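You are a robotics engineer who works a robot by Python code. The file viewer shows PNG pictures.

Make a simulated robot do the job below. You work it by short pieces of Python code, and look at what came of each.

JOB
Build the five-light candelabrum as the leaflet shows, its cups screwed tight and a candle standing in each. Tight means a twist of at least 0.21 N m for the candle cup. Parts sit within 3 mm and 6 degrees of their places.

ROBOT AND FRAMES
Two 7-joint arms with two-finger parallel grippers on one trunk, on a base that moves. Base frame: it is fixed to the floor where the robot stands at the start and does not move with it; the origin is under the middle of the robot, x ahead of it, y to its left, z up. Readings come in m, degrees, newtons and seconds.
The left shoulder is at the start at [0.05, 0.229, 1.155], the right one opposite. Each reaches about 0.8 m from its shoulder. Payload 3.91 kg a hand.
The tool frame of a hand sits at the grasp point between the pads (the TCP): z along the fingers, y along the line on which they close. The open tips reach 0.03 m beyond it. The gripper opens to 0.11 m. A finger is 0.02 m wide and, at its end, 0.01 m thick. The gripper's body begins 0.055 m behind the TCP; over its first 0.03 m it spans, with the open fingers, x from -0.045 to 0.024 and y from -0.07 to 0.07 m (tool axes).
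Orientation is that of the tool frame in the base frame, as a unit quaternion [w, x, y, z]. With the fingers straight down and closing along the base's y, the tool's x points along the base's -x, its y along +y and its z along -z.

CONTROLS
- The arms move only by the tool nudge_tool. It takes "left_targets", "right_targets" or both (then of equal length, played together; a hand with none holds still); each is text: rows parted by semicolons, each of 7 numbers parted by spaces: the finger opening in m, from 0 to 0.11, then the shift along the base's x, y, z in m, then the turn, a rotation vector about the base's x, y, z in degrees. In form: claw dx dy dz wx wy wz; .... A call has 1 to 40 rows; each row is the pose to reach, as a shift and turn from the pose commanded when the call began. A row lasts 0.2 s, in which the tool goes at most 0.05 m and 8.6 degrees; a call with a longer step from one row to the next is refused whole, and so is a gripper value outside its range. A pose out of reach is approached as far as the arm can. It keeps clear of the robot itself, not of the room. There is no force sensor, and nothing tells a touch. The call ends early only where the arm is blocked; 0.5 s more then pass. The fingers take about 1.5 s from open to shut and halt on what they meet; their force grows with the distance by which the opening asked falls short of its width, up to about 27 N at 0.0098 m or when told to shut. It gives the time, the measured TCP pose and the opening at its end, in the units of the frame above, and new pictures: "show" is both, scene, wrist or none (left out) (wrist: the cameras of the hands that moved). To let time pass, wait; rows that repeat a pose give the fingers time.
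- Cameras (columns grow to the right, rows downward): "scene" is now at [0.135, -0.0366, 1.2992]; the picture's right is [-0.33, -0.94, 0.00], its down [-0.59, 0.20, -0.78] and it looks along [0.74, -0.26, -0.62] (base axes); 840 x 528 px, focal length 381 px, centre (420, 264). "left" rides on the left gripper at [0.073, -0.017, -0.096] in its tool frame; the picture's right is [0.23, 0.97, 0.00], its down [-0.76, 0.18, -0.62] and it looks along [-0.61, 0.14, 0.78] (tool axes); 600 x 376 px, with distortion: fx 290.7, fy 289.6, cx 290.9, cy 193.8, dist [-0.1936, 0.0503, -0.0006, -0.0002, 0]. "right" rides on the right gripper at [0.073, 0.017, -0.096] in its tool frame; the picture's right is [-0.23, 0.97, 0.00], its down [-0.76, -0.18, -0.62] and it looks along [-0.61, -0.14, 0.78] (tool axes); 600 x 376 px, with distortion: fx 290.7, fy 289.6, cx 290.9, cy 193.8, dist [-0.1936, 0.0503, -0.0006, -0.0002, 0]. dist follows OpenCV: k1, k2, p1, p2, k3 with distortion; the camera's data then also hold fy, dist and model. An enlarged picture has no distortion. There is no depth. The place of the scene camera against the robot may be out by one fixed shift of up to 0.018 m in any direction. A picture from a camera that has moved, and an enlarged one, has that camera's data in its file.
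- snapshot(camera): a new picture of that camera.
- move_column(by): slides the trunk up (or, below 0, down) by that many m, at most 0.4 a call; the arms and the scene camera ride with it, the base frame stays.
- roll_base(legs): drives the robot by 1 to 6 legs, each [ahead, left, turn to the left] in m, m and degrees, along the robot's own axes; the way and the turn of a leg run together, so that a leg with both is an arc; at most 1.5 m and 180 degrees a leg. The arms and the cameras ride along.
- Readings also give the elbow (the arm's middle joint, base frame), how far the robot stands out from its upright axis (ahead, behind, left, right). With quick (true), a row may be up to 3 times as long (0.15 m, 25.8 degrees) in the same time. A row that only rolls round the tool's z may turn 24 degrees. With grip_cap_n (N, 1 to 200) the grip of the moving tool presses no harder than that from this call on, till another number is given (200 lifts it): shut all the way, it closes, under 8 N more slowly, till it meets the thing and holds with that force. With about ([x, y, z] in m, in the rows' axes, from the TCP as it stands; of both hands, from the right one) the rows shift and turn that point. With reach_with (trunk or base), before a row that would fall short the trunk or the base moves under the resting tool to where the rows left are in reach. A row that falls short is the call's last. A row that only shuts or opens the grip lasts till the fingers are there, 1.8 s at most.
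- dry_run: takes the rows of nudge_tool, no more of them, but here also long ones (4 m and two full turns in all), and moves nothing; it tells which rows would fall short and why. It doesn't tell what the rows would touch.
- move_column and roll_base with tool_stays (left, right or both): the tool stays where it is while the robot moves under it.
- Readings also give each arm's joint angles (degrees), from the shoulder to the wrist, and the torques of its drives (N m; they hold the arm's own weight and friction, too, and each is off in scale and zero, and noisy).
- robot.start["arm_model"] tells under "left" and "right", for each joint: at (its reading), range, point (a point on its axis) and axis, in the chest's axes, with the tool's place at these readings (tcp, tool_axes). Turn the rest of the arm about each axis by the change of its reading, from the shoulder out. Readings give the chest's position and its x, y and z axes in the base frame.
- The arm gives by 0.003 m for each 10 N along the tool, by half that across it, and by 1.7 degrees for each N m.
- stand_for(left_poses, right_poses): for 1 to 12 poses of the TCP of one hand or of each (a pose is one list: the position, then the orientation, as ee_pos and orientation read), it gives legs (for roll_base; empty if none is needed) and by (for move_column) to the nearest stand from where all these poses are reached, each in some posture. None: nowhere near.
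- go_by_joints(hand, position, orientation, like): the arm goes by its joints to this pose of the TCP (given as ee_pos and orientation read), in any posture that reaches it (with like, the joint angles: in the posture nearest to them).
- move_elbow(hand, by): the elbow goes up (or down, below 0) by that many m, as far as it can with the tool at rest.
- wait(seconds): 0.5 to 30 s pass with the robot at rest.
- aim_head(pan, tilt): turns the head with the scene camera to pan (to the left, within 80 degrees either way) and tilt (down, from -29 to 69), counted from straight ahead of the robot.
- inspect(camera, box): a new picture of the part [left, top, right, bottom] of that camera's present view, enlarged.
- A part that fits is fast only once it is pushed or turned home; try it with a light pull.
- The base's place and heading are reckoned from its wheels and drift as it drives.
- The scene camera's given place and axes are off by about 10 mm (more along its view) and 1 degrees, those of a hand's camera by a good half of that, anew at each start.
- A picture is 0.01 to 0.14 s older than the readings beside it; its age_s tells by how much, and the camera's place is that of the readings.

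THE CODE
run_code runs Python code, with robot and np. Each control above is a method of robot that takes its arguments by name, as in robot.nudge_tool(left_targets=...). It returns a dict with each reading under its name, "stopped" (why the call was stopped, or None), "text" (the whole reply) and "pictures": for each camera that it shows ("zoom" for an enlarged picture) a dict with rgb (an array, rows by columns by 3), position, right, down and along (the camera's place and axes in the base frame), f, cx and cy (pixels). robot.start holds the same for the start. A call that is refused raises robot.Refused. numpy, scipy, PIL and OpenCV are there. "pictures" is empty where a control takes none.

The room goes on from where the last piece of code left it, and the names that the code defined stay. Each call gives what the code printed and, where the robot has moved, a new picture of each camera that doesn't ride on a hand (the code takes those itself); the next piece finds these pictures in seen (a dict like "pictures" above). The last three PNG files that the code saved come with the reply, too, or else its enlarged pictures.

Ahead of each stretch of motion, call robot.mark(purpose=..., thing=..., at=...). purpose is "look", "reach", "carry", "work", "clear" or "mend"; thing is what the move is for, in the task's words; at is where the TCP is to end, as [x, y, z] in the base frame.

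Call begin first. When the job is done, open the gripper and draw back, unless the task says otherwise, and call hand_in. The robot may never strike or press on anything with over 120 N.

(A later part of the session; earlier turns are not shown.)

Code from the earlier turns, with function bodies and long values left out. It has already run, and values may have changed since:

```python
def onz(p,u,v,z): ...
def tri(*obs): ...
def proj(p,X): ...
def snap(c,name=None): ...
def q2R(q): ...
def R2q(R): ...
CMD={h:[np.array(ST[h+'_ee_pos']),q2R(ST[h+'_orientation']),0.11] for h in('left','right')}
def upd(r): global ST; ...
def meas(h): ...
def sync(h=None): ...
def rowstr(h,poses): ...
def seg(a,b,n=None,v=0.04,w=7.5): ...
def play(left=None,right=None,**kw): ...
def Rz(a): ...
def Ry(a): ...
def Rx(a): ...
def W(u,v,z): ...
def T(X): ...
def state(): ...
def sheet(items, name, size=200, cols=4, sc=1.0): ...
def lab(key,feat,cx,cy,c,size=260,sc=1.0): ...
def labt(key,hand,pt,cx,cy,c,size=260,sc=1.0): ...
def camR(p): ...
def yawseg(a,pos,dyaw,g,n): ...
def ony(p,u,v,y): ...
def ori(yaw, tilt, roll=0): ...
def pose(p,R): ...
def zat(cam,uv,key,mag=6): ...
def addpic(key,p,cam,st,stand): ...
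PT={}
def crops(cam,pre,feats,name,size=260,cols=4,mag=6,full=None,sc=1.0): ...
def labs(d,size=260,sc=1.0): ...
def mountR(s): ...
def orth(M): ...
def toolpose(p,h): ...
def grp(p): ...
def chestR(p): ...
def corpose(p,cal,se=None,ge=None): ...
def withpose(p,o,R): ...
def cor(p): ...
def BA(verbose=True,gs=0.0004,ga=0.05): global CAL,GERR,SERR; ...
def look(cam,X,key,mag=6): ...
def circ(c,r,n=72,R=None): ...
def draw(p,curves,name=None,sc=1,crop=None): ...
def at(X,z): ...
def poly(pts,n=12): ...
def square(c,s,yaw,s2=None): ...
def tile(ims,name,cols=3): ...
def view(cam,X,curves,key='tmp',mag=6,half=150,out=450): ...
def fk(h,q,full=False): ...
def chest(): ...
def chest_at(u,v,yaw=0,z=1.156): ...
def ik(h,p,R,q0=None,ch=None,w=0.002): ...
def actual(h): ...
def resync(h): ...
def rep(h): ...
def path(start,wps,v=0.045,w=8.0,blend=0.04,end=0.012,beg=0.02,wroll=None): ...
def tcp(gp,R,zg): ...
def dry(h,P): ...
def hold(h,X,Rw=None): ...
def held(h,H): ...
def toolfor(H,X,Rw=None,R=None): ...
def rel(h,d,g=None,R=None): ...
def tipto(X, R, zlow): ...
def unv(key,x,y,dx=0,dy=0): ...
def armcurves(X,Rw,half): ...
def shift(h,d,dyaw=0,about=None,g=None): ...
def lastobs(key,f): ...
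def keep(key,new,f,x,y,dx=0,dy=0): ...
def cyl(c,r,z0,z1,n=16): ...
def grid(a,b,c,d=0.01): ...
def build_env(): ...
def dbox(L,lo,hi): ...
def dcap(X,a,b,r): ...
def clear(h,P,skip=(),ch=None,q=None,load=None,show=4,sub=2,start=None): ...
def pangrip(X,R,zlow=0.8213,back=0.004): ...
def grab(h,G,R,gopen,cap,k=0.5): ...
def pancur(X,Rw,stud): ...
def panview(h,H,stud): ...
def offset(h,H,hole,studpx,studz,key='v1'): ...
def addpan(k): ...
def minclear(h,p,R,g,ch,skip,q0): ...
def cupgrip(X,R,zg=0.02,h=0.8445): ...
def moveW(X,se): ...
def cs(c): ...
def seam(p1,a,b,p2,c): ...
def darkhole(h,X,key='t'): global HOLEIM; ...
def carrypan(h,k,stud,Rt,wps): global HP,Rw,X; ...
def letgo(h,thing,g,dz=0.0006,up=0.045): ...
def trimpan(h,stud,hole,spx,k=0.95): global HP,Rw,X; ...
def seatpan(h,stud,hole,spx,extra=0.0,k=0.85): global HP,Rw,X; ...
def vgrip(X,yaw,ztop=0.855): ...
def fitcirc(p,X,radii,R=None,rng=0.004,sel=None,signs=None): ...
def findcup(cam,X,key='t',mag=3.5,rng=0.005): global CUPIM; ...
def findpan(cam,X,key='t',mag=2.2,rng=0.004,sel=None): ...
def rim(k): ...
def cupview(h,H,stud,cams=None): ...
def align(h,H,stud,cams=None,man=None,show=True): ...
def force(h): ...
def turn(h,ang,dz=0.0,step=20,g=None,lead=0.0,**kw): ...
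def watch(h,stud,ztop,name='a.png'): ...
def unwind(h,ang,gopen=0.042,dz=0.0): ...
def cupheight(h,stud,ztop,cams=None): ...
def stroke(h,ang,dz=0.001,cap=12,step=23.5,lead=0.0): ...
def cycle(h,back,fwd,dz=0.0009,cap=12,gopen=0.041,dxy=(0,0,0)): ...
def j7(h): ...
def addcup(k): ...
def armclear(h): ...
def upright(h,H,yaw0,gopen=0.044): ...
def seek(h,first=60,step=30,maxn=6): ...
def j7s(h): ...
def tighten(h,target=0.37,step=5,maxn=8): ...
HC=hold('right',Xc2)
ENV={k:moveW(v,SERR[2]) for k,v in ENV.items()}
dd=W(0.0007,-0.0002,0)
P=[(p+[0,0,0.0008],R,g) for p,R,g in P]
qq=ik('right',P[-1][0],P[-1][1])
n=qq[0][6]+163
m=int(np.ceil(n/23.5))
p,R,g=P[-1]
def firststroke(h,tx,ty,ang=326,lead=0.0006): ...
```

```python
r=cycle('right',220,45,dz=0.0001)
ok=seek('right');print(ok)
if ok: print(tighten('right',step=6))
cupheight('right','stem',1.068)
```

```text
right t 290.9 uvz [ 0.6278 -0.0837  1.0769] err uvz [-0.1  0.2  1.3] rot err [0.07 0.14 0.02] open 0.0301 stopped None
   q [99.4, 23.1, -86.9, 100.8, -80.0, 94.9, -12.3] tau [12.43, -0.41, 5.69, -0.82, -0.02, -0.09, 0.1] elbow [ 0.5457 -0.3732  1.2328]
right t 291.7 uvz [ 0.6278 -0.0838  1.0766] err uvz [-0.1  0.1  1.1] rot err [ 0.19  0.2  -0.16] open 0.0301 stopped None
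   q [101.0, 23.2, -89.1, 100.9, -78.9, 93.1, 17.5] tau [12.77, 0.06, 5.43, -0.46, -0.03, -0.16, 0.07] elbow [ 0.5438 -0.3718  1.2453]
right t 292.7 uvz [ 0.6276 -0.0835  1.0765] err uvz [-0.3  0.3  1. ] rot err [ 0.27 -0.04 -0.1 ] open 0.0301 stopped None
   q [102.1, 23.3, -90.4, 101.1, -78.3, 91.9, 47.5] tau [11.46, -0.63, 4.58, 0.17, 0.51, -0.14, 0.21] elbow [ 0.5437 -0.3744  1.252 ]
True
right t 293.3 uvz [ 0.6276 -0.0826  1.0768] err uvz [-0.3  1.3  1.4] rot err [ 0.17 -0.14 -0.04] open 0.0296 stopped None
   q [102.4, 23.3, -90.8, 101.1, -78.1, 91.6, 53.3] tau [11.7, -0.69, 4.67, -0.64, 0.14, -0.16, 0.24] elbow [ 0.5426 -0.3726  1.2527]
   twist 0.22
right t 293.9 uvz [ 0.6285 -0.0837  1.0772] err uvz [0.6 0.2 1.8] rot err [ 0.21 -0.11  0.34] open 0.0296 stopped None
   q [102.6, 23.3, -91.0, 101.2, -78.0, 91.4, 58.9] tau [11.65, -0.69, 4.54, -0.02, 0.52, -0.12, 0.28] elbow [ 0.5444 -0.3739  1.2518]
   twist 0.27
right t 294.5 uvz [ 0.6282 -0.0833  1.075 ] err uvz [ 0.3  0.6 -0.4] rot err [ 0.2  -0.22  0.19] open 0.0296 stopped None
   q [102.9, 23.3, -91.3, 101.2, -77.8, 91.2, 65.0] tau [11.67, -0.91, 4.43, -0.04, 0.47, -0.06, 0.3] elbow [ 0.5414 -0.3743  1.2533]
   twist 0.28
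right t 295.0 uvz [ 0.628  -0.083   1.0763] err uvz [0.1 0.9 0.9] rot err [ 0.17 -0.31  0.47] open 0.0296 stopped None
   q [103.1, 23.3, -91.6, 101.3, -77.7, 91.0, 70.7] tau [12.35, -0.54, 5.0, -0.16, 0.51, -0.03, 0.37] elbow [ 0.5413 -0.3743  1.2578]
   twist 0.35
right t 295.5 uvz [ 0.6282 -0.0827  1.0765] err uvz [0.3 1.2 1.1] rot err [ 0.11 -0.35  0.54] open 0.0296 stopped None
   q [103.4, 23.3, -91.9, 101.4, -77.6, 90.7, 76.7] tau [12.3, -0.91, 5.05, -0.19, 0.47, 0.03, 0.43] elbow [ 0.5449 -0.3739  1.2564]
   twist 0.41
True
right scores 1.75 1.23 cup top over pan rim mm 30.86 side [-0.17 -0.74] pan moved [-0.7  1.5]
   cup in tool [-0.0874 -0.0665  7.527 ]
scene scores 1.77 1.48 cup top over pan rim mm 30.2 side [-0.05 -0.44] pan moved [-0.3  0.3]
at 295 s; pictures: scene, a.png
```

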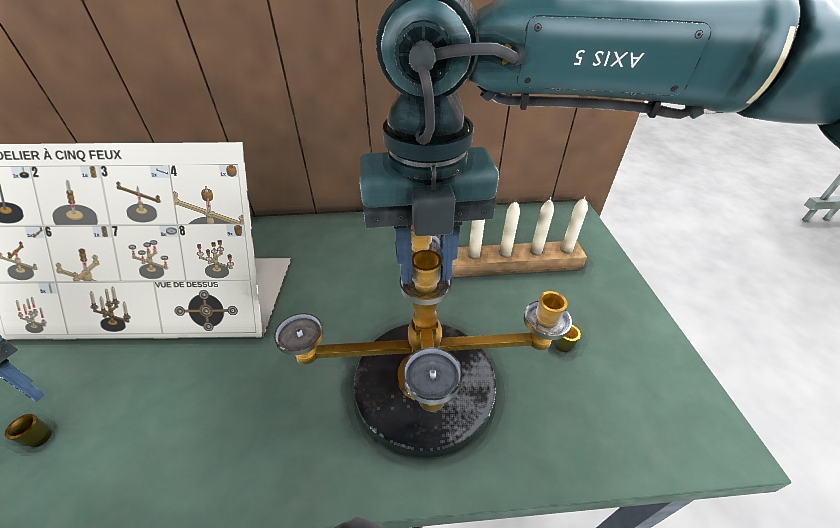

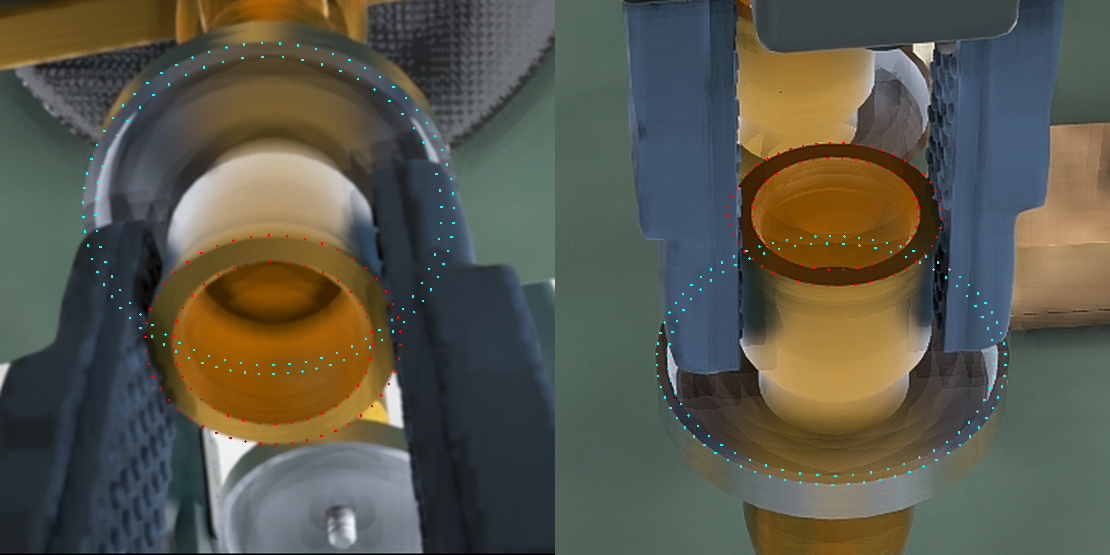

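```python
letgo('right','candle cup',0.05,dz=0);addcup('stem')
for k in('aR','aF','aN','aL','stem'): addpan(k)
for k in('aR','aF'): addcup(k)
best=[]
for yw in(-70,-63,-57,-50,75,80,85):
    G,R=vgrip(PT['cupR1'],yw);m=minclear('right',G,R,.05,chest(),('cupR1',),[80,60,-100,100,-95,70,-yw]);print(yw,round(m[0]*1000),m[1:3],m[4][0])
GcR,RcR=vgrip(PT['cupR1'],-57)
robot.mark(purpose='reach',thing='candle cup',at=list(map(float,GcR)))
P=path(CMD['right'],[rel('right',W(0,0,.055)),(W(.67,-.26,1.11),ori(-45,0),0.052),(GcR+W(.008,-.012,.16),RcR,0.052),(GcR+[0,0,.04],RcR,0.052)],blend=0.04)
print(len(P),dry('right',P));clear('right',P+[(GcR,RcR,.05)],skip=('cupR1',),show=6)
r=play(right=P)
XcR=findcup('right',PT['cupR1']);a=CUPIM
XcL=findcup('left',PT['cupL']);tile([a,CUPIM],'a.png',2)
```

```text
right t 296.0 uvz [ 0.6276 -0.0837  1.0765] err uvz [-0.3  0.2  1.1] rot err [0.1  0.12 0.09] open 0.0499 stopped None
   q [103.3, 23.3, -91.9, 101.1, -77.2, 90.9, 77.0] tau [12.34, -0.72, 5.53, -1.13, 0.01, -0.08, 0.06] elbow [ 0.5415 -0.3705  1.2551]
-70 13 ('box', 'pan_aR') [  79.   51. -100.   95.  -99.   73.  115.]
-63 15 ('box', 'pan_aR') [  79.   51. -100.   95.  -99.   73.  108.]
-57 16 ('box', 'pan_aR') [  79.   51. -100.   95.  -99.   73.  102.]
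-50 15 ('box', 'pan_aR') [  79.   51. -100.   95.  -99.   73.   95.]
75 8 ('body', 'pan_aR') [  79.   51. -100.   95.  -99.   73.  -30.]
80 14 ('body', 'pan_aR') [  79.   51. -100.   95.  -99.   73.  -35.]
85 19 ('body', 'pan_aR') [  79.   51. -100.   95.  -99.   73.  -40.]
15 every row is in reach
clear: [(('cup_stem', 'finger'), 9, 0), (('pan_aR', 'box'), 16, 14), (('pan_stem', 'finger'), 16, 0), (('stem', 'finger'), 22, 0), (('cup_aR', 'box'), 27, 14), (('aR', 'box'), 29, 15)] q end [  86.   52. -106.   97.  -95.   71.  102.]
right t 299.4 uvz [ 0.6765 -0.3091  0.9034] err uvz [ 0.3  1.5 -0.6] rot err [0.15 0.09 0.07] open 0.0522 stopped None
   q [88.8, 52.3, -106.1, 97.8, -93.0, 73.3, 102.2] tau [11.58, -0.47, 5.41, 0.73, -0.07, -0.08, 0.05] elbow [ 0.4628 -0.5002  1.1815]
cup right score 1.92 moved [0.6811 0.0552 0.    ]
cup left score 3.08 moved [-0.211  -1.9114  0.    ]
at 299 s; pictures: scene, a.png
```

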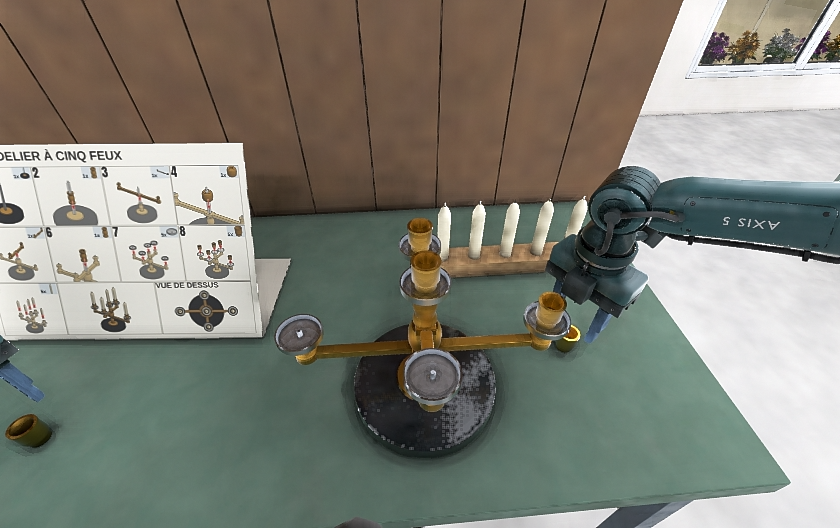

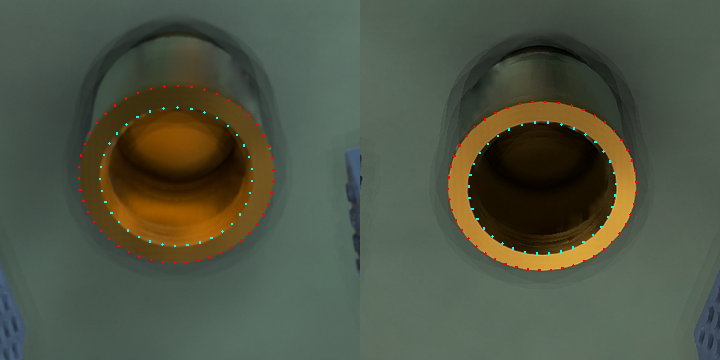

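```python
GcR,RcR=vgrip(XcR,-57)
grab('right',GcR,RcR,0.046,12,k=0.7)
Xc2=findcup('right',XcR,mag=3);HC=hold('right',Xc2);print(HC[0]*1000);del ENV['cupR1']
q=ik('right',PT['aN']+[0,0,.054],ori(0,0),[100,30,-88,120,-80,95,70]);print(q)
yaw1=q[0][6]+160
Rt=ori(yaw1,0)
tg,_=toolfor(HC,PT['aN']+[0,0,0.035+0.010],R=Rt)
p0=CMD['right'][0]
wp=[(p0+W(.004,-.008,.14),RcR,0),(W(.65,-.30,1.07),ori(-57+.3*(yaw1+57),0),0),(W(.57,-.21,1.09),ori(-57+.65*(yaw1+57),0),0),(tg+W(0,-.03,.018),ori(yaw1-10,0),0),(tg,Rt,0)]
P=path(CMD['right'],wp,blend=0.03,w=21,beg=0.012,end=0.008)
print(len(P),dry('right',P));clear('right',P[:-2],load=(HC[0],HC[0]+[0,0,.02],0.017),show=6)
print([round(np.degrees((b[1]*a[1].inv()).magnitude())) for a,b in zip(P[:-1],P[1:])])
robot.mark(purpose='carry',thing='candle cup',at=list(map(float,tg-[0,0,.014])))
r=play(right=P,quick=True)
D=align('right',HC,'aN')
```

```text
right t 302.1 uvz [ 0.678  -0.3105  0.8652] err uvz [1.3 1.1 0.8] rot err [-0.02 -0.26  0.1 ] open 0.0309 stopped None
   q [84.4, 50.7, -107.1, 95.1, -96.0, 68.9, 102.2] tau [11.71, -0.36, 5.19, 0.53, 0.0, -0.06, -0.01] elbow [ 0.4662 -0.4982  1.1626]
low corner [ 0.6727 -0.3021  0.8351]
cup right score 1.75 moved [1.3806 0.3061 0.    ]
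[-0.0688 -0.3508 10.1497]
(array([101.,  25., -87., 120., -78.,  91.,  95.]), 0.0, 0.0, array([ 0.542, -0.38 ,  1.247]))
22 every row is in reach
clear: [(('pan_aR', 'box'), 17, 0), (('pan_aN', 'load'), 20, 19), (('aN', 'load'), 21, 19), (('cup_aR', 'box'), 29, 0), (('aR', 'box'), 31, 0), (('aN', 'finger'), 36, 19)] q end [  97.   29.  -81.  122.  -78.   97. -151.]
[0, 0, 0, 8, 21, 21, 21, 21, 21, 21, 21, 21, 21, 21, 21, 21, 21, 18, 8, 4, 2]
right t 307.0 uvz [ 0.5348 -0.0798  1.0691] err uvz [0.5 0.1 0.8] rot err [ 0.23  0.11 -0.12] open 0.0309 stopped None
   q [96.4, 24.8, -82.1, 120.0, -79.5, 95.9, -159.3] tau [10.65, -0.26, 5.19, -0.93, -0.07, -0.16, -0.01] elbow [ 0.5459 -0.381   1.2199]
right scores 1.94 1.37 pan-cup on known heights [-0.0286  0.7734]
scene scores 1.4 1.41 pan-cup on known heights [-0.8575 -3.5129]
stud - cup top (uvz mm) [ -1.3203  -1.5915 -43.2094] cost 45.5 cup true-read [ 0.4805  1.3031 -1.947 ] pan shift [-0.3417 -0.1853  0.6801]
at 307 s; pictures: scene, a.png
```

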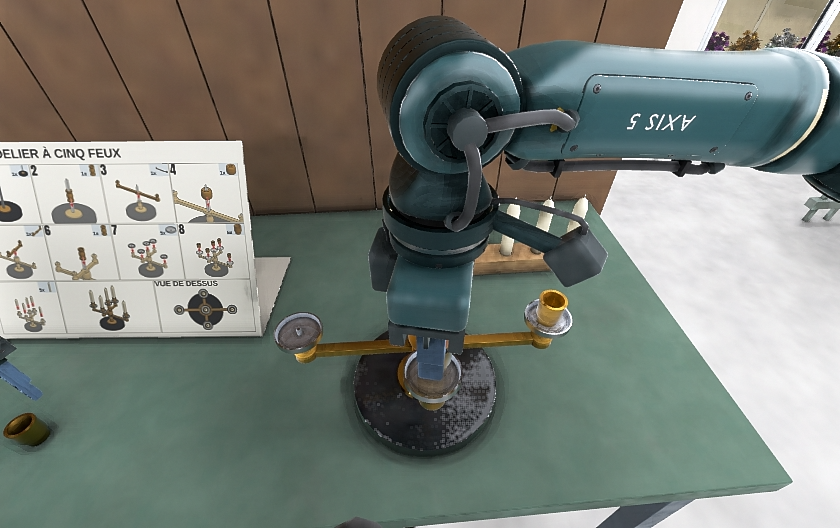

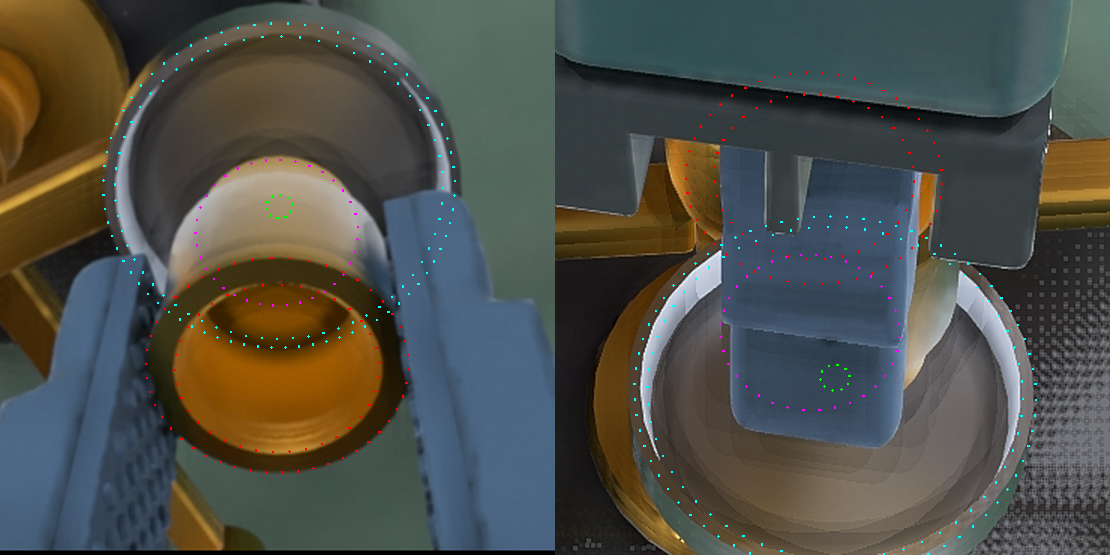

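```python
def cupwire(X):
    return [np.concatenate([circ(X-[0,0,z],.0155,60) for z in(.004,.014,.024)]),circ(X-[0,0,.035],.012,48)]
def scenecheck(stud,D,name='a.png',mag=5):
    p=look('scene',PT[stud]+[0,0,.01],'v2',mag);up,s=fitcirc(p,rim(stud),[.0278,.0257],rng=0.004);Yp=onz(p,*up,rim(stud)[2]);c=proj(p,PT[stud]+[0,0,.01])
    X=Yp+(PT[stud]-rim(stud))-D
    draw(p,cupwire(X)+[np.concatenate([circ(Yp,.0278,72),circ(Yp,.0257,72)])],name,sc=1.7,crop=(int(c[0]-220),int(c[1]-220),int(c[0]+220),int(c[1]+220)))
scenecheck('aN',W(-0.0005,0.0008,-0.0455))
```

```text
at 307 s; pictures: a.png
```

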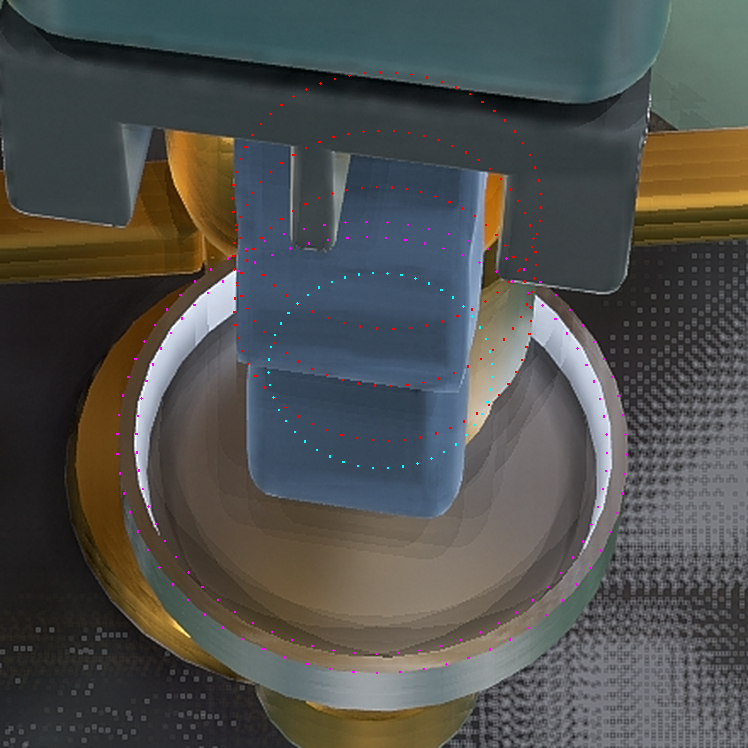

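```python
dd=W(-0.0005,0.0006,0)
r=play(right=[rel('right',dd+[0,0,-z]) for z in(.004,.008,.0105,.0125,.014,.0148)])
X,Rw=held('right',HC);print('cup top over stud',(X-PT['aN'])*1000)
cupheight('right','aN',1.0445,cams=('right',))
```

```text
right t 308.3 uvz [ 0.5346 -0.0795  1.0542] err uvz [ 0.7 -0.2  0.7] rot err [ 0.24  0.03 -0.25] open 0.0304 stopped None
   q [95.0, 24.6, -83.4, 120.7, -81.6, 94.9, -158.8] tau [11.18, -0.7, 5.04, -0.91, 0.0, -0.13, -0.02] elbow [ 0.5482 -0.3817  1.2133]
cup top over stud [ 0.3514  0.2926 30.898 ]
right scores 1.85 1.3 cup top over pan rim mm 34.3 side [ 0. -0.] pan moved [-0.5 -0.9]
   cup in tool [1.3566 0.0065 8.3456]
at 308 s; pictures: scene, a.png
```

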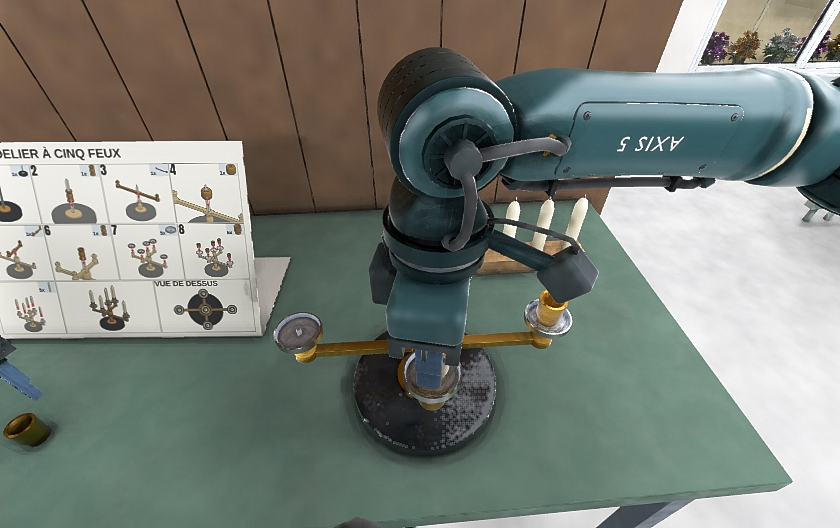

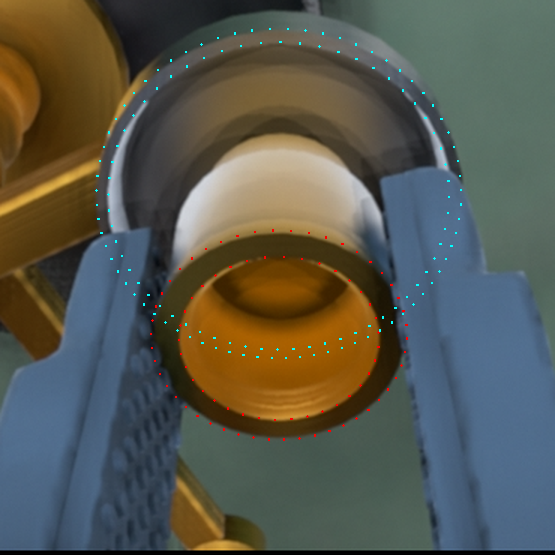

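```python
robot.mark(purpose='work',thing='candle cup',at=list(map(float,CMD['right'][0]-[0,0,.004])))
r=play(right=[rel('right',[0,0,-.001])])
r=stroke('right',320,dz=0.001)
cupheight('right','aN',1.0435)
```

```text
right t 308.8 uvz [ 0.5347 -0.0794  1.0541] err uvz [ 0.9 -0.2  1.6] rot err [ 0.22  0.08 -0.25] open 0.0307 stopped None
   q [94.9, 24.5, -83.4, 120.5, -81.6, 94.9, -158.9] tau [10.1, -1.1, 4.85, -1.44, -0.45, -0.43, -0.02] elbow [ 0.549  -0.3791  1.215 ]
right t 312.1 uvz [ 0.5335 -0.0796  1.0526] err uvz [-0.3 -0.4  1.2] rot err [ 0.02  0.01 -0.1 ] open 0.0308 stopped None
   q [116.8, 23.0, -104.9, 120.7, -70.2, 74.7, 156.1] tau [10.58, -0.38, 3.81, -2.48, -0.5, -0.09, 0.1] elbow [ 0.5234 -0.3736  1.3164]
right scores 1.84 1.33 cup top over pan rim mm 32.32 side [-0.37 -0.08] pan moved [-0.3 -0.6]
   cup in tool [ 1.0463 -0.0511  8.8049]
scene scores 1.43 1.29 cup top over pan rim mm 32.05 side [-0.12 -0.77] pan moved [-0.1  1.1]
at 312 s; pictures: scene, a.png
```

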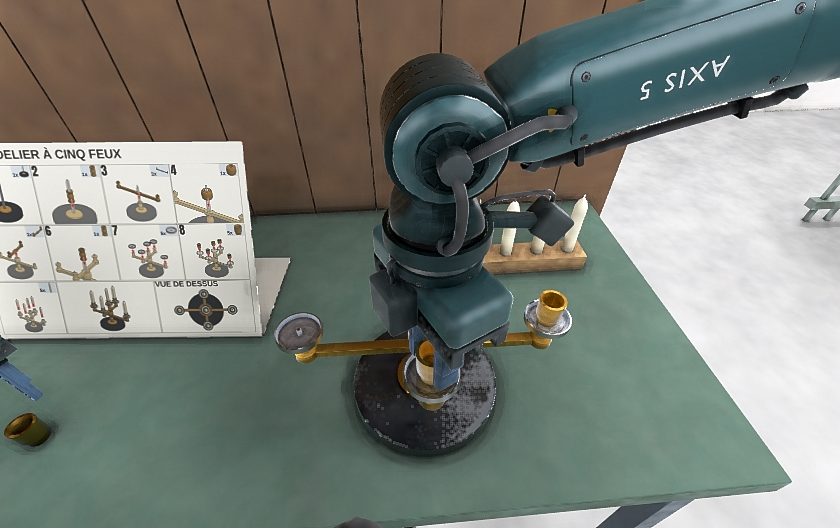

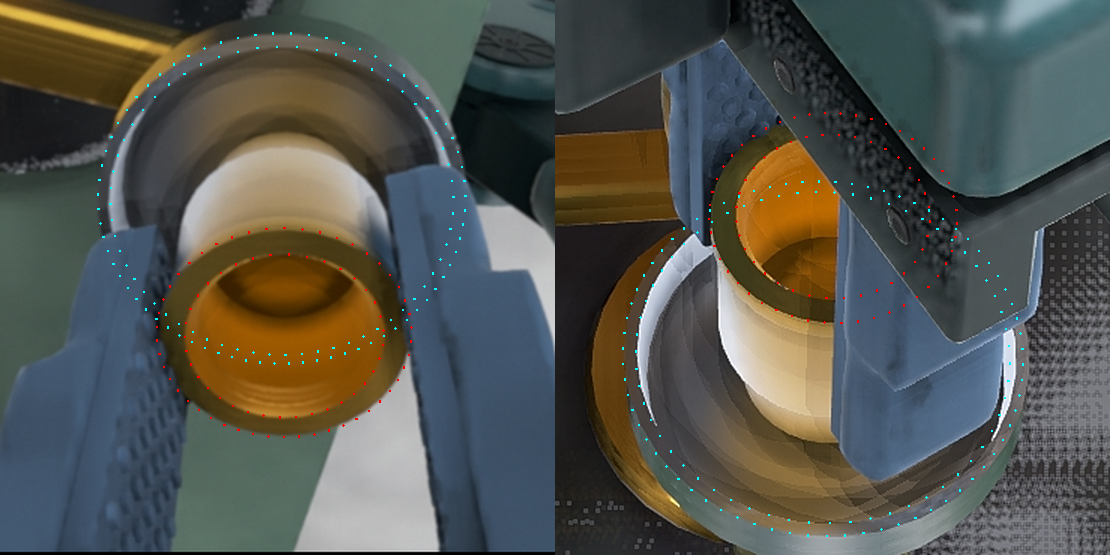

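```python
for i in range(2):
    if j7s('right')>0.15: break
    cycle('right',322,322)
cupheight('right','aN',1.0415)
r=cycle('right',220,70,dz=0.0002)
ok=seek('right');print(ok)
if ok: print(tighten('right',step=7))
cupheight('right','aN',1.041)
```

```text
right t 319.7 uvz [ 0.533  -0.0788  1.0517] err uvz [-0.8  0.4  1.1] rot err [ 0.02  0.17 -0.11] open 0.0308 stopped None
   q [115.7, 23.0, -104.4, 120.7, -71.1, 75.1, 156.7] tau [11.02, -0.64, 4.85, -2.37, -0.38, -0.47, 0.08] elbow [ 0.5218 -0.3713  1.3126]
right t 327.6 uvz [ 0.5334 -0.0789  1.0504] err uvz [-0.4  0.3  0.8] rot err [ 0.15  0.08 -0.08] open 0.0308 stopped None
   q [115.8, 23.1, -104.5, 120.8, -71.1, 74.9, 156.6] tau [11.05, -0.11, 4.25, -2.59, -0.36, -0.04, 0.08] elbow [ 0.5234 -0.3719  1.3102]
right scores 1.86 1.34 cup top over pan rim mm 30.64 side [0.37 0.08] pan moved [-1.1 -0.2]
   cup in tool [ 1.2192 -0.0483  8.2588]
scene scores 1.46 1.28 cup top over pan rim mm 30.05 side [-0.12 -0.77] pan moved [-0.6  0.9]
right t 332.3 uvz [ 0.5331 -0.0805  1.0498] err uvz [-0.7 -1.3  0.3] rot err [-0.08  0.14  0.14] open 0.0307 stopped None
   q [103.4, 24.7, -92.4, 120.7, -77.7, 86.7, 9.5] tau [11.16, -0.95, 5.3, -1.16, -0.19, -0.71, 0.05] elbow [ 0.5417 -0.3803  1.2534]
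right t 333.1 uvz [ 0.5335 -0.0796  1.0502] err uvz [-0.4 -0.4  0.8] rot err [-0.09  0.21  0.11] open 0.0308 stopped None
   q [105.4, 24.6, -94.8, 120.7, -76.8, 84.4, 39.0] tau [11.04, -1.04, 5.28, -1.96, -0.39, -0.45, 0.06] elbow [ 0.5334 -0.3798  1.2655]
right t 333.8 uvz [ 0.5356 -0.0794  1.0493] err uvz [ 1.8 -0.2  0. ] rot err [0.   0.07 0.03] open 0.0307 stopped None
   q [107.1, 24.3, -96.4, 120.5, -76.0, 82.9, 68.7] tau [10.86, -1.51, 4.96, -0.95, 0.19, -0.42, 0.02] elbow [ 0.5353 -0.3769  1.2723]
right t 334.7 uvz [ 0.5347 -0.0789  1.0498] err uvz [0.9 0.3 0.7] rot err [-0.11 -0.09  0.01] open 0.0304 stopped None
   q [110.3, 24.0, -99.1, 120.7, -74.3, 80.4, 98.0] tau [10.39, -1.27, 5.33, -1.21, 0.3, -0.77, 0.27] elbow [ 0.5335 -0.3745  1.2843]
True
right t 335.4 uvz [ 0.5342 -0.0798  1.0483] err uvz [ 0.4 -0.6 -0.9] rot err [-0.16 -0.11  0.46] open 0.0303 stopped None
   q [110.7, 23.9, -99.6, 120.6, -74.1, 80.0, 104.5] tau [10.67, -1.18, 5.19, -1.69, 0.07, -0.69, 0.41] elbow [ 0.5311 -0.3799  1.2861]
   twist 0.39
True
right scores 1.77 1.34 cup top over pan rim mm 29.81 side [-0.08 -0.17] pan moved [-0.2  0.1]
   cup in tool [0.1914 0.0638 6.9617]
scene scores 1.89 1.31 cup top over pan rim mm 29.87 side [-0.09 -0.57] pan moved [-0.4  0.9]
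at 335 s; pictures: scene, a.png
```

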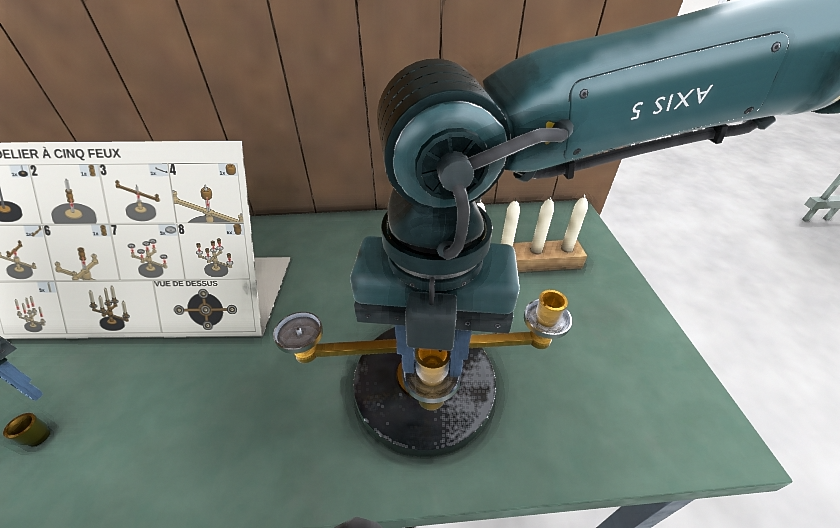

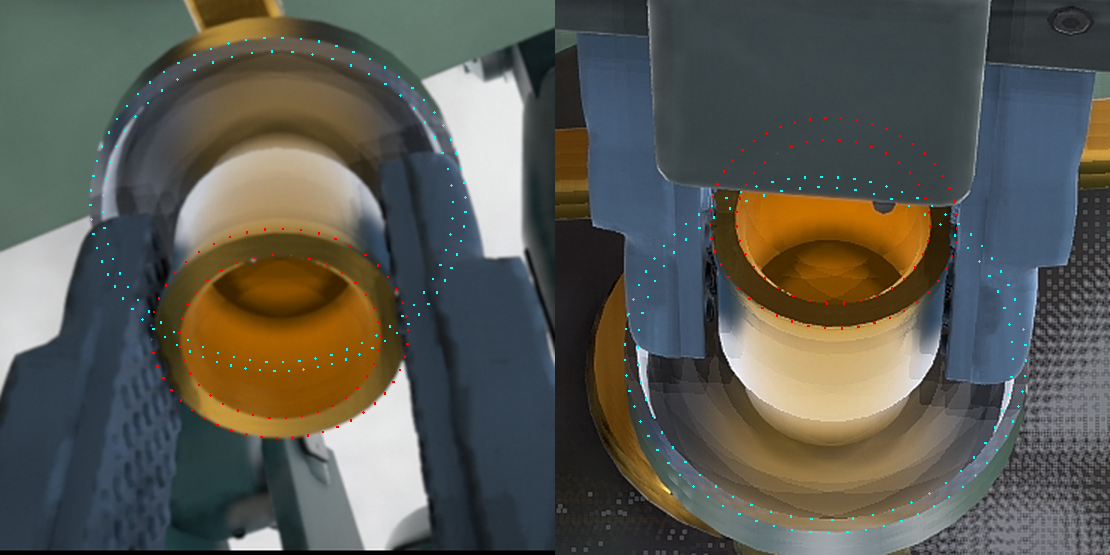

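```python
stroke('right',3,dz=0,cap=200,step=3);print('twist',j7s('right'))
letgo('right','candle cup',0.05,dz=0);addcup('aN')
PR=path(CMD['right'],[rel('right',W(0,-.003,.06)),(W(.62,-.24,1.125),ori(0,15),0.045),(W(.74,-.26,1.09),ori(5,28),0.045)],blend=0.04)
print(len(PR),dry('right',PR));clear('right',PR)
robot.mark(purpose='reach',thing='candle cup',at=list(map(float,vgrip(XcL,60)[0])))
XcL=findcup('left',PT['cupL']);GcL,RcL=vgrip(XcL,60)
errL=actual('left')[0]-CMD['left'][0];print(T(errL))
PL=path(CMD['left'],[(GcL-0.7*errL,RcL,0.046)],end=0.006,beg=0.012)
PL=[tuple(CMD['left'])]*(len(PR)-len(PL))+PL
r=play(right=PR,left=PL)
r=play(left=[rel('left',[0,0,0],0.0)],grip_cap_n=12)
Xc2=findcup('left',XcL,mag=3);HC=hold('left',Xc2);print(HC[0]*1000);del ENV['cupL']
q=ik('left',PT['aL']+[0,0,.054],ori(60,0),[100,30,-100,110,-85,90,130]);print(q)
CUPIM.save('a.png')
```

```text
right t 336.0 uvz [ 0.5342 -0.0794  1.0504] err uvz [ 0.4 -0.2  1.2] rot err [-0.14 -0.05  0.3 ] open 0.0305 stopped None
   q [111.0, 23.9, -99.8, 120.6, -74.0, 79.8, 107.6] tau [10.72, -1.23, 4.94, -1.71, 0.1, -0.69, 0.34] elbow [ 0.5299 -0.3797  1.2889]
twist 0.325
right t 336.5 uvz [ 0.5354 -0.0775  1.0498] err uvz [1.5 1.7 0.6] rot err [-0.17 -0.18 -0.02] open 0.0502 stopped None
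   q [111.0, 23.7, -99.8, 120.5, -73.9, 79.7, 108.0] tau [10.12, 0.24, 4.92, -0.9, -0.07, -0.1, -0.02] elbow [ 0.5316 -0.3783  1.2874]
11 every row is in reach
clear: [(('cup_aN', 'finger'), 9, 0), (('pan_aN', 'finger'), 17, 0), (('aN', 'finger'), 26, 0), (('cup_stem', 'finger'), 40, 3)] q end [ 109.   51. -101.  107.  -99.   73.   52.]
cup left score 3.09 moved [-0.318  -2.2807  0.    ]
[-0.0008 -0.0005  0.0021]
left t 339.5 uvz [0.6056 0.4262 0.8648] err uvz [ 0.2 -1.1  2.3] rot err [ 0.22 -0.25  0.01] open 0.0463 stopped None
   q [99.7, 79.0, -126.0, 97.2, -91.8, 63.4, 78.6] tau [7.61, -1.34, 5.8, -0.09, -0.04, -0.02, -0.03] elbow [0.3428 0.4908 1.1892]
right t 339.5 uvz [ 0.7408 -0.259   1.089 ] err uvz [ 0.8  1.  -1. ] rot err [-0.14 -0.14 -0.11] open 0.0452 stopped None
   q [108.0, 51.1, -100.4, 106.0, -99.9, 72.4, 51.6] tau [12.02, -1.71, 5.84, -0.67, -0.39, -0.36, 0.05] elbow [ 0.4582 -0.4978  1.2482]
left t 340.9 uvz [0.6054 0.4263 0.8649] err uvz [ 0.1 -1.   2.4] rot err [ 0.24 -0.24  0.01] open 0.031 stopped None
   q [99.7, 79.0, -126.0, 97.2, -91.8, 63.4, 78.6] tau [7.54, -2.06, 5.68, -0.26, 0.0, -0.02, -0.09] elbow [0.3428 0.4908 1.1892]
cup left score 2.54 moved [1.4272 0.3784 0.    ]
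[1.2192 0.1669 9.9049]
(array([ 99.,  34., -97., 108., -83.,  86., 133.]), 0.0, 0.0, array([0.529, 0.348, 1.229]))
at 341 s; pictures: scene, a.png
```

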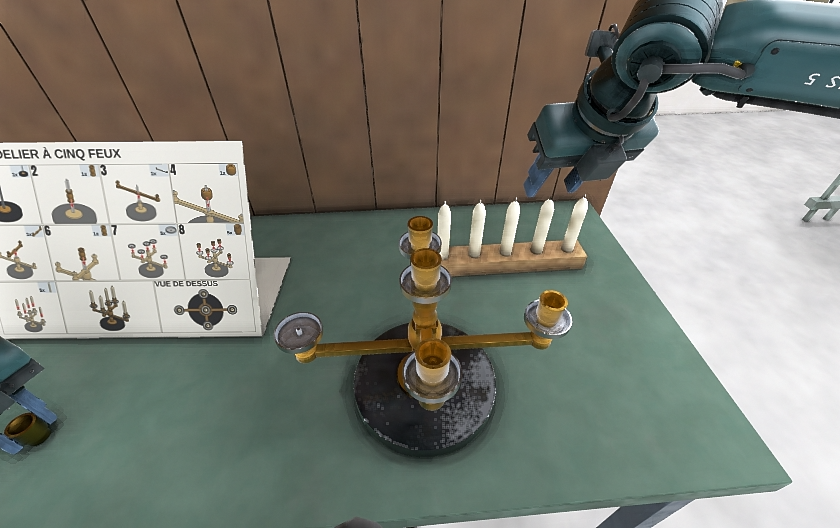

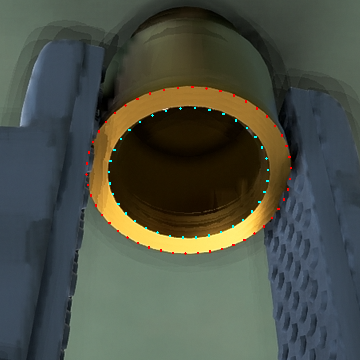

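```python
Rt=ori(87,0)
tg,_=toolfor(HC,PT['aL']+[0,0,0.035+0.011],R=Rt)
p0=CMD['left'][0]
wp=[(p0+W(0,-.03,.12),ori(65,0),0),(tg+W(0,.09,.035),ori(85,0),0),(tg,Rt,0)]
P=path(CMD['left'],wp,blend=0.06,beg=0.012,end=0.008)
print(len(P),dry('left',P));clear('left',P[:-2],load=(HC[0],HC[0]+[0,0,.02],0.017),show=6)
robot.mark(purpose='carry',thing='candle cup',at=list(map(float,tg-[0,0,.015])))
r=play(left=P)
D=align('left',HC,'aL')
```

```text
15 every row is in reach
clear: [(('pan_aL', 'load'), 16, 12), (('aL', 'load'), 16, 12), (('aL', 'finger'), 32, 12), (('pan_aL', 'finger'), 33, 12)] q end [ 111.   36. -109.  109.  -76.   79.  156.]
left t 344.4 uvz [0.6335 0.0637 1.0232] err uvz [ 0.1 -1.3  2.3] rot err [ 0.13  0.18 -0.17] open 0.0309 stopped None
   q [107.6, 32.4, -106.7, 107.7, -77.7, 79.3, 159.3] tau [12.1, 0.65, 6.37, -1.33, 0.02, -0.02, -0.14] elbow [0.5279 0.3387 1.2691]
left scores 2.05 1.37 pan-cup on known heights [0.6829 0.8502]
scene scores 1.37 1.53 pan-cup on known heights [0.2176 1.4074]
stud - cup top (uvz mm) [  0.5063   1.1467 -48.1612] cost 2.7 cup true-read [-0.458   0.2882 -0.1163] pan shift [0.1676 0.1986 0.0618]
at 344 s; pictures: scene, a.png
```

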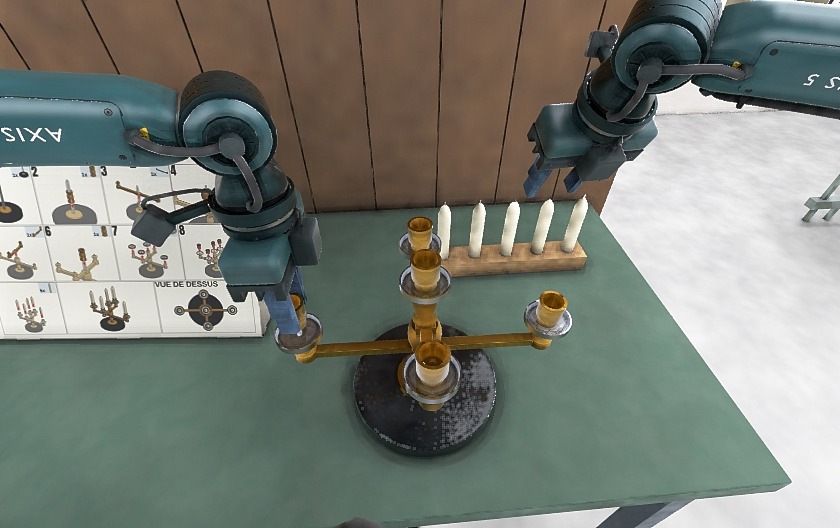

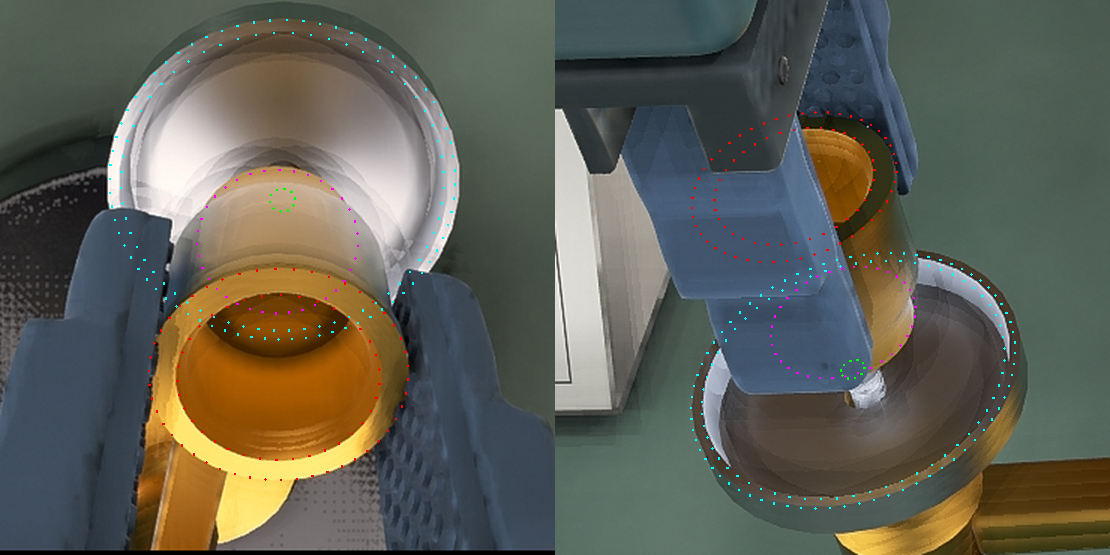

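```python
dd=W(0.0005,0.0008,0)
r=play(left=[rel('left',dd+[0,0,-z]) for z in(.005,.010,.013,.015,.0167,.0177)])
cupheight('left','aL',0.9965)
```

```text
left t 345.9 uvz [0.6343 0.0635 1.0066] err uvz [ 0.4 -2.2  3.4] rot err [ 0.22  0.06 -0.19] open 0.0309 stopped None
   q [105.9, 32.3, -107.7, 107.8, -79.7, 77.6, 159.6] tau [10.76, 0.28, 4.55, -1.47, -0.18, 0.39, -0.06] elbow [0.5298 0.3408 1.2561]
left scores 2.06 1.26 cup top over pan rim mm 34.79 side [-0.39 -0.07] pan moved [ 1.  -0.3]
   cup in tool [ 2.1987 -0.1299  8.474 ]
scene scores 1.47 1.39 cup top over pan rim mm 33.31 side [ 0.66 -1.65] pan moved [-0.5  1.5]
at 346 s; pictures: scene, a.png
```

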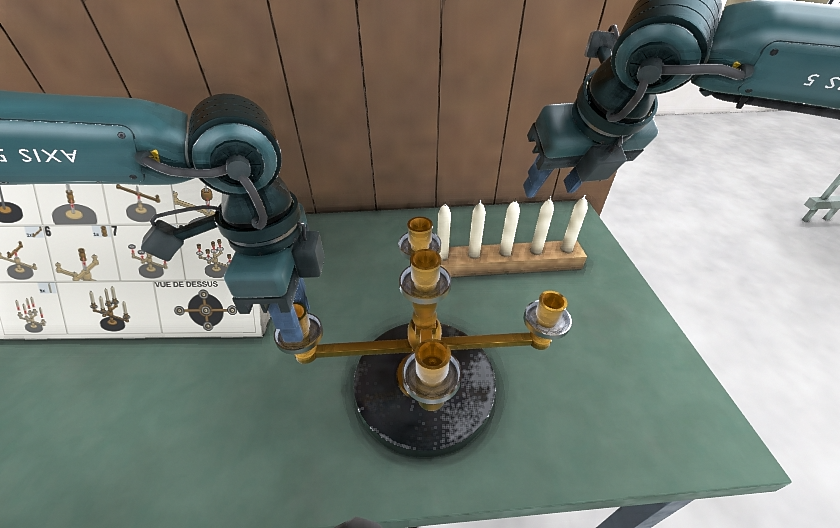

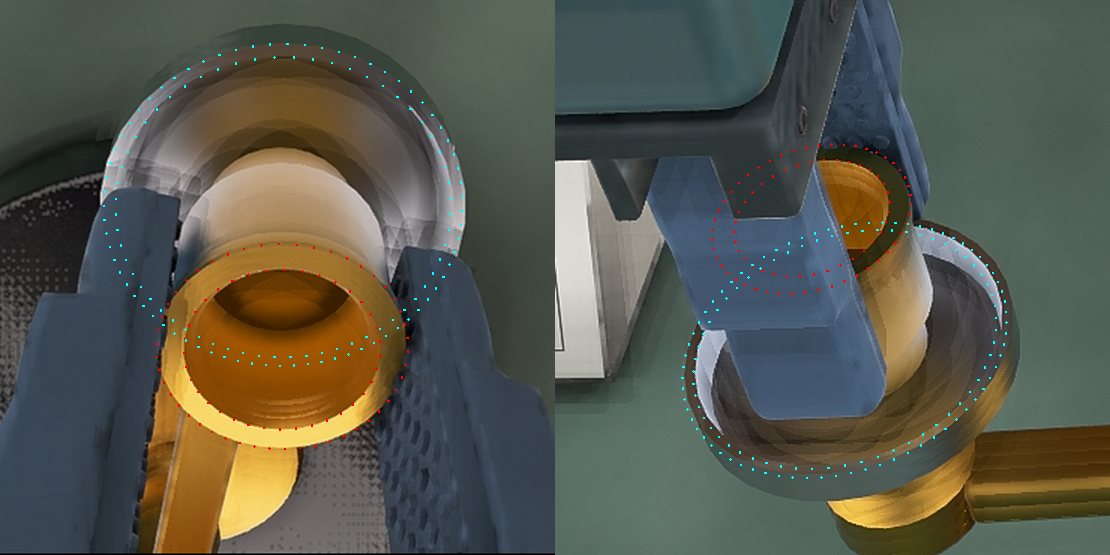

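```python
robot.mark(purpose='work',thing='candle cup',at=list(map(float,CMD['left'][0]-[0,0,.004])))
p,R,g=CMD['left'];e=np.array([0.0013,0,0]);ax=p+R.apply(e);n=14
P=[(ax-(R*Rz(320*i/n)).apply(e)+[0,0,-0.0004*i/n],R*Rz(320*i/n),0.0) for i in range(1,n+1)]
try: r=play(left=P)
except robot.Refused as ex:
    print('refused',ex);r=play(left=P,quick=True)
cupheight('left','aL',0.9955)
```

```text
left t 349.2 uvz [0.6354 0.0644 1.0059] err uvz [ 0.6 -1.6  3.1] rot err [-0.05  0.14  0.05] open 0.0309 stopped None
   q [97.0, 34.1, -96.9, 107.6, -85.2, 85.4, -159.5] tau [11.52, 2.25, 5.45, -0.86, -0.18, 0.56, -0.17] elbow [0.5318 0.3465 1.218 ]
left scores 1.79 1.38 cup top over pan rim mm 33.45 side [-0.74 -0.91] pan moved [1.3 0.4]
   cup in tool [ 1.6957 -0.1417  9.097 ]
scene scores 1.14 1.41 cup top over pan rim mm 32.43 side [ 0.57 -1.43] pan moved [-6.  -1.8]
at 349 s; pictures: scene, a.png
```

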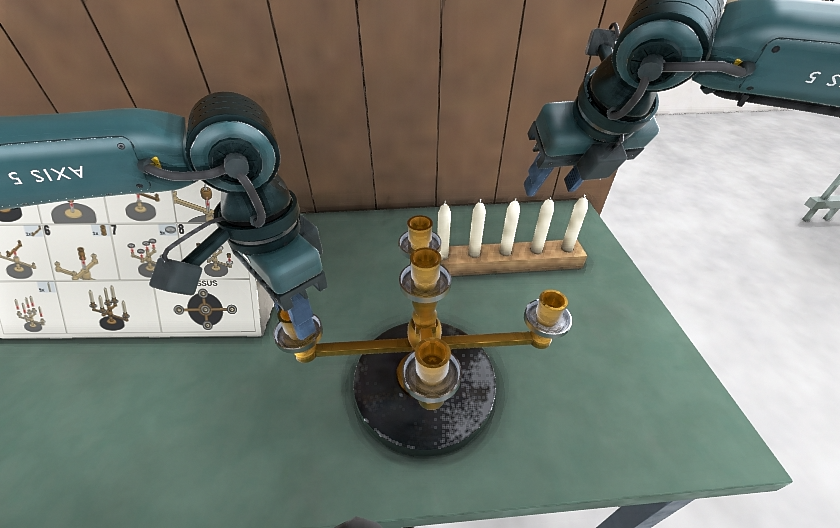

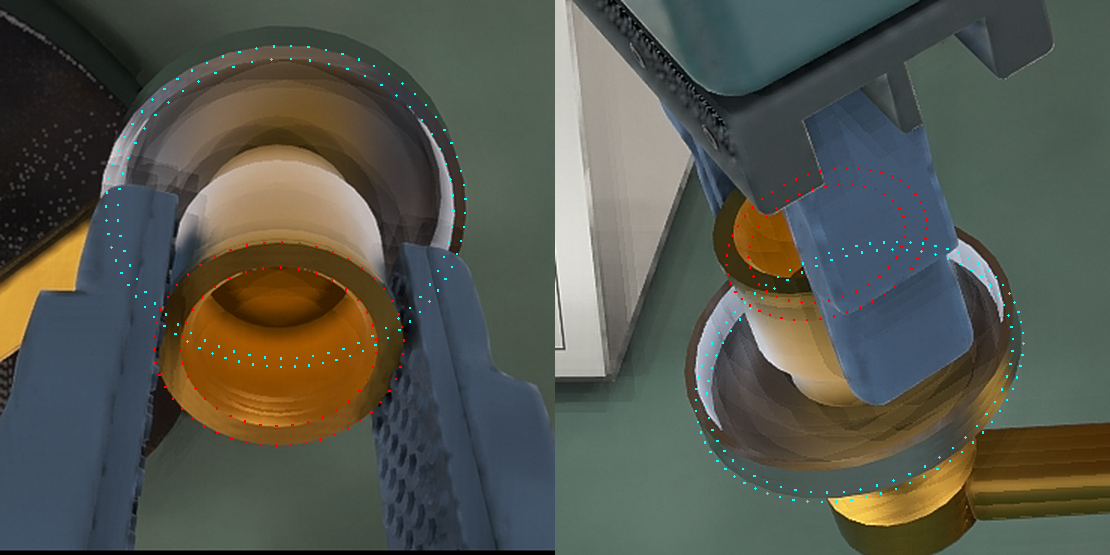

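```python
r=cycle('left',323,323,dxy=CMD['left'][1].apply([0.0013,0,0])+[0,0,-0.0004]);print(j7s('left'))
if j7s('left')<0.2:
    r=cycle('left',323,323);print(j7s('left'))
cupheight('left','aL',0.9935)
```

```text
left t 356.8 uvz [0.6344 0.0651 1.0022] err uvz [ 0.4 -1.9  0.7] rot err [0.02 0.02 0.09] open 0.031 stopped None
   q [96.7, 34.3, -97.1, 107.9, -85.7, 85.2, -159.1] tau [11.57, 0.19, 5.35, -0.64, -0.1, 0.21, -0.1] elbow [0.5348 0.3458 1.2137]
0.03
left t 364.5 uvz [0.6343 0.0656 1.0006] err uvz [ 0.3 -1.5  0. ] rot err [ 0.02  0.07 -0.11] open 0.031 stopped None
   q [96.9, 34.2, -97.2, 107.9, -85.5, 85.1, -159.4] tau [12.06, 1.44, 6.77, -1.44, -0.4, -0.02, -0.13] elbow [0.5318 0.3482 1.216 ]
0.06
left scores 1.79 1.44 cup top over pan rim mm 30.45 side [-0.48 -0.59] pan moved [0.6 0.4]
   cup in tool [ 0.5953 -0.2152  6.8024]
scene scores 1.39 1.38 cup top over pan rim mm 30.21 side [ 0.47 -1.17] pan moved [0.2 1.6]
at 364 s; pictures: scene, a.png
```

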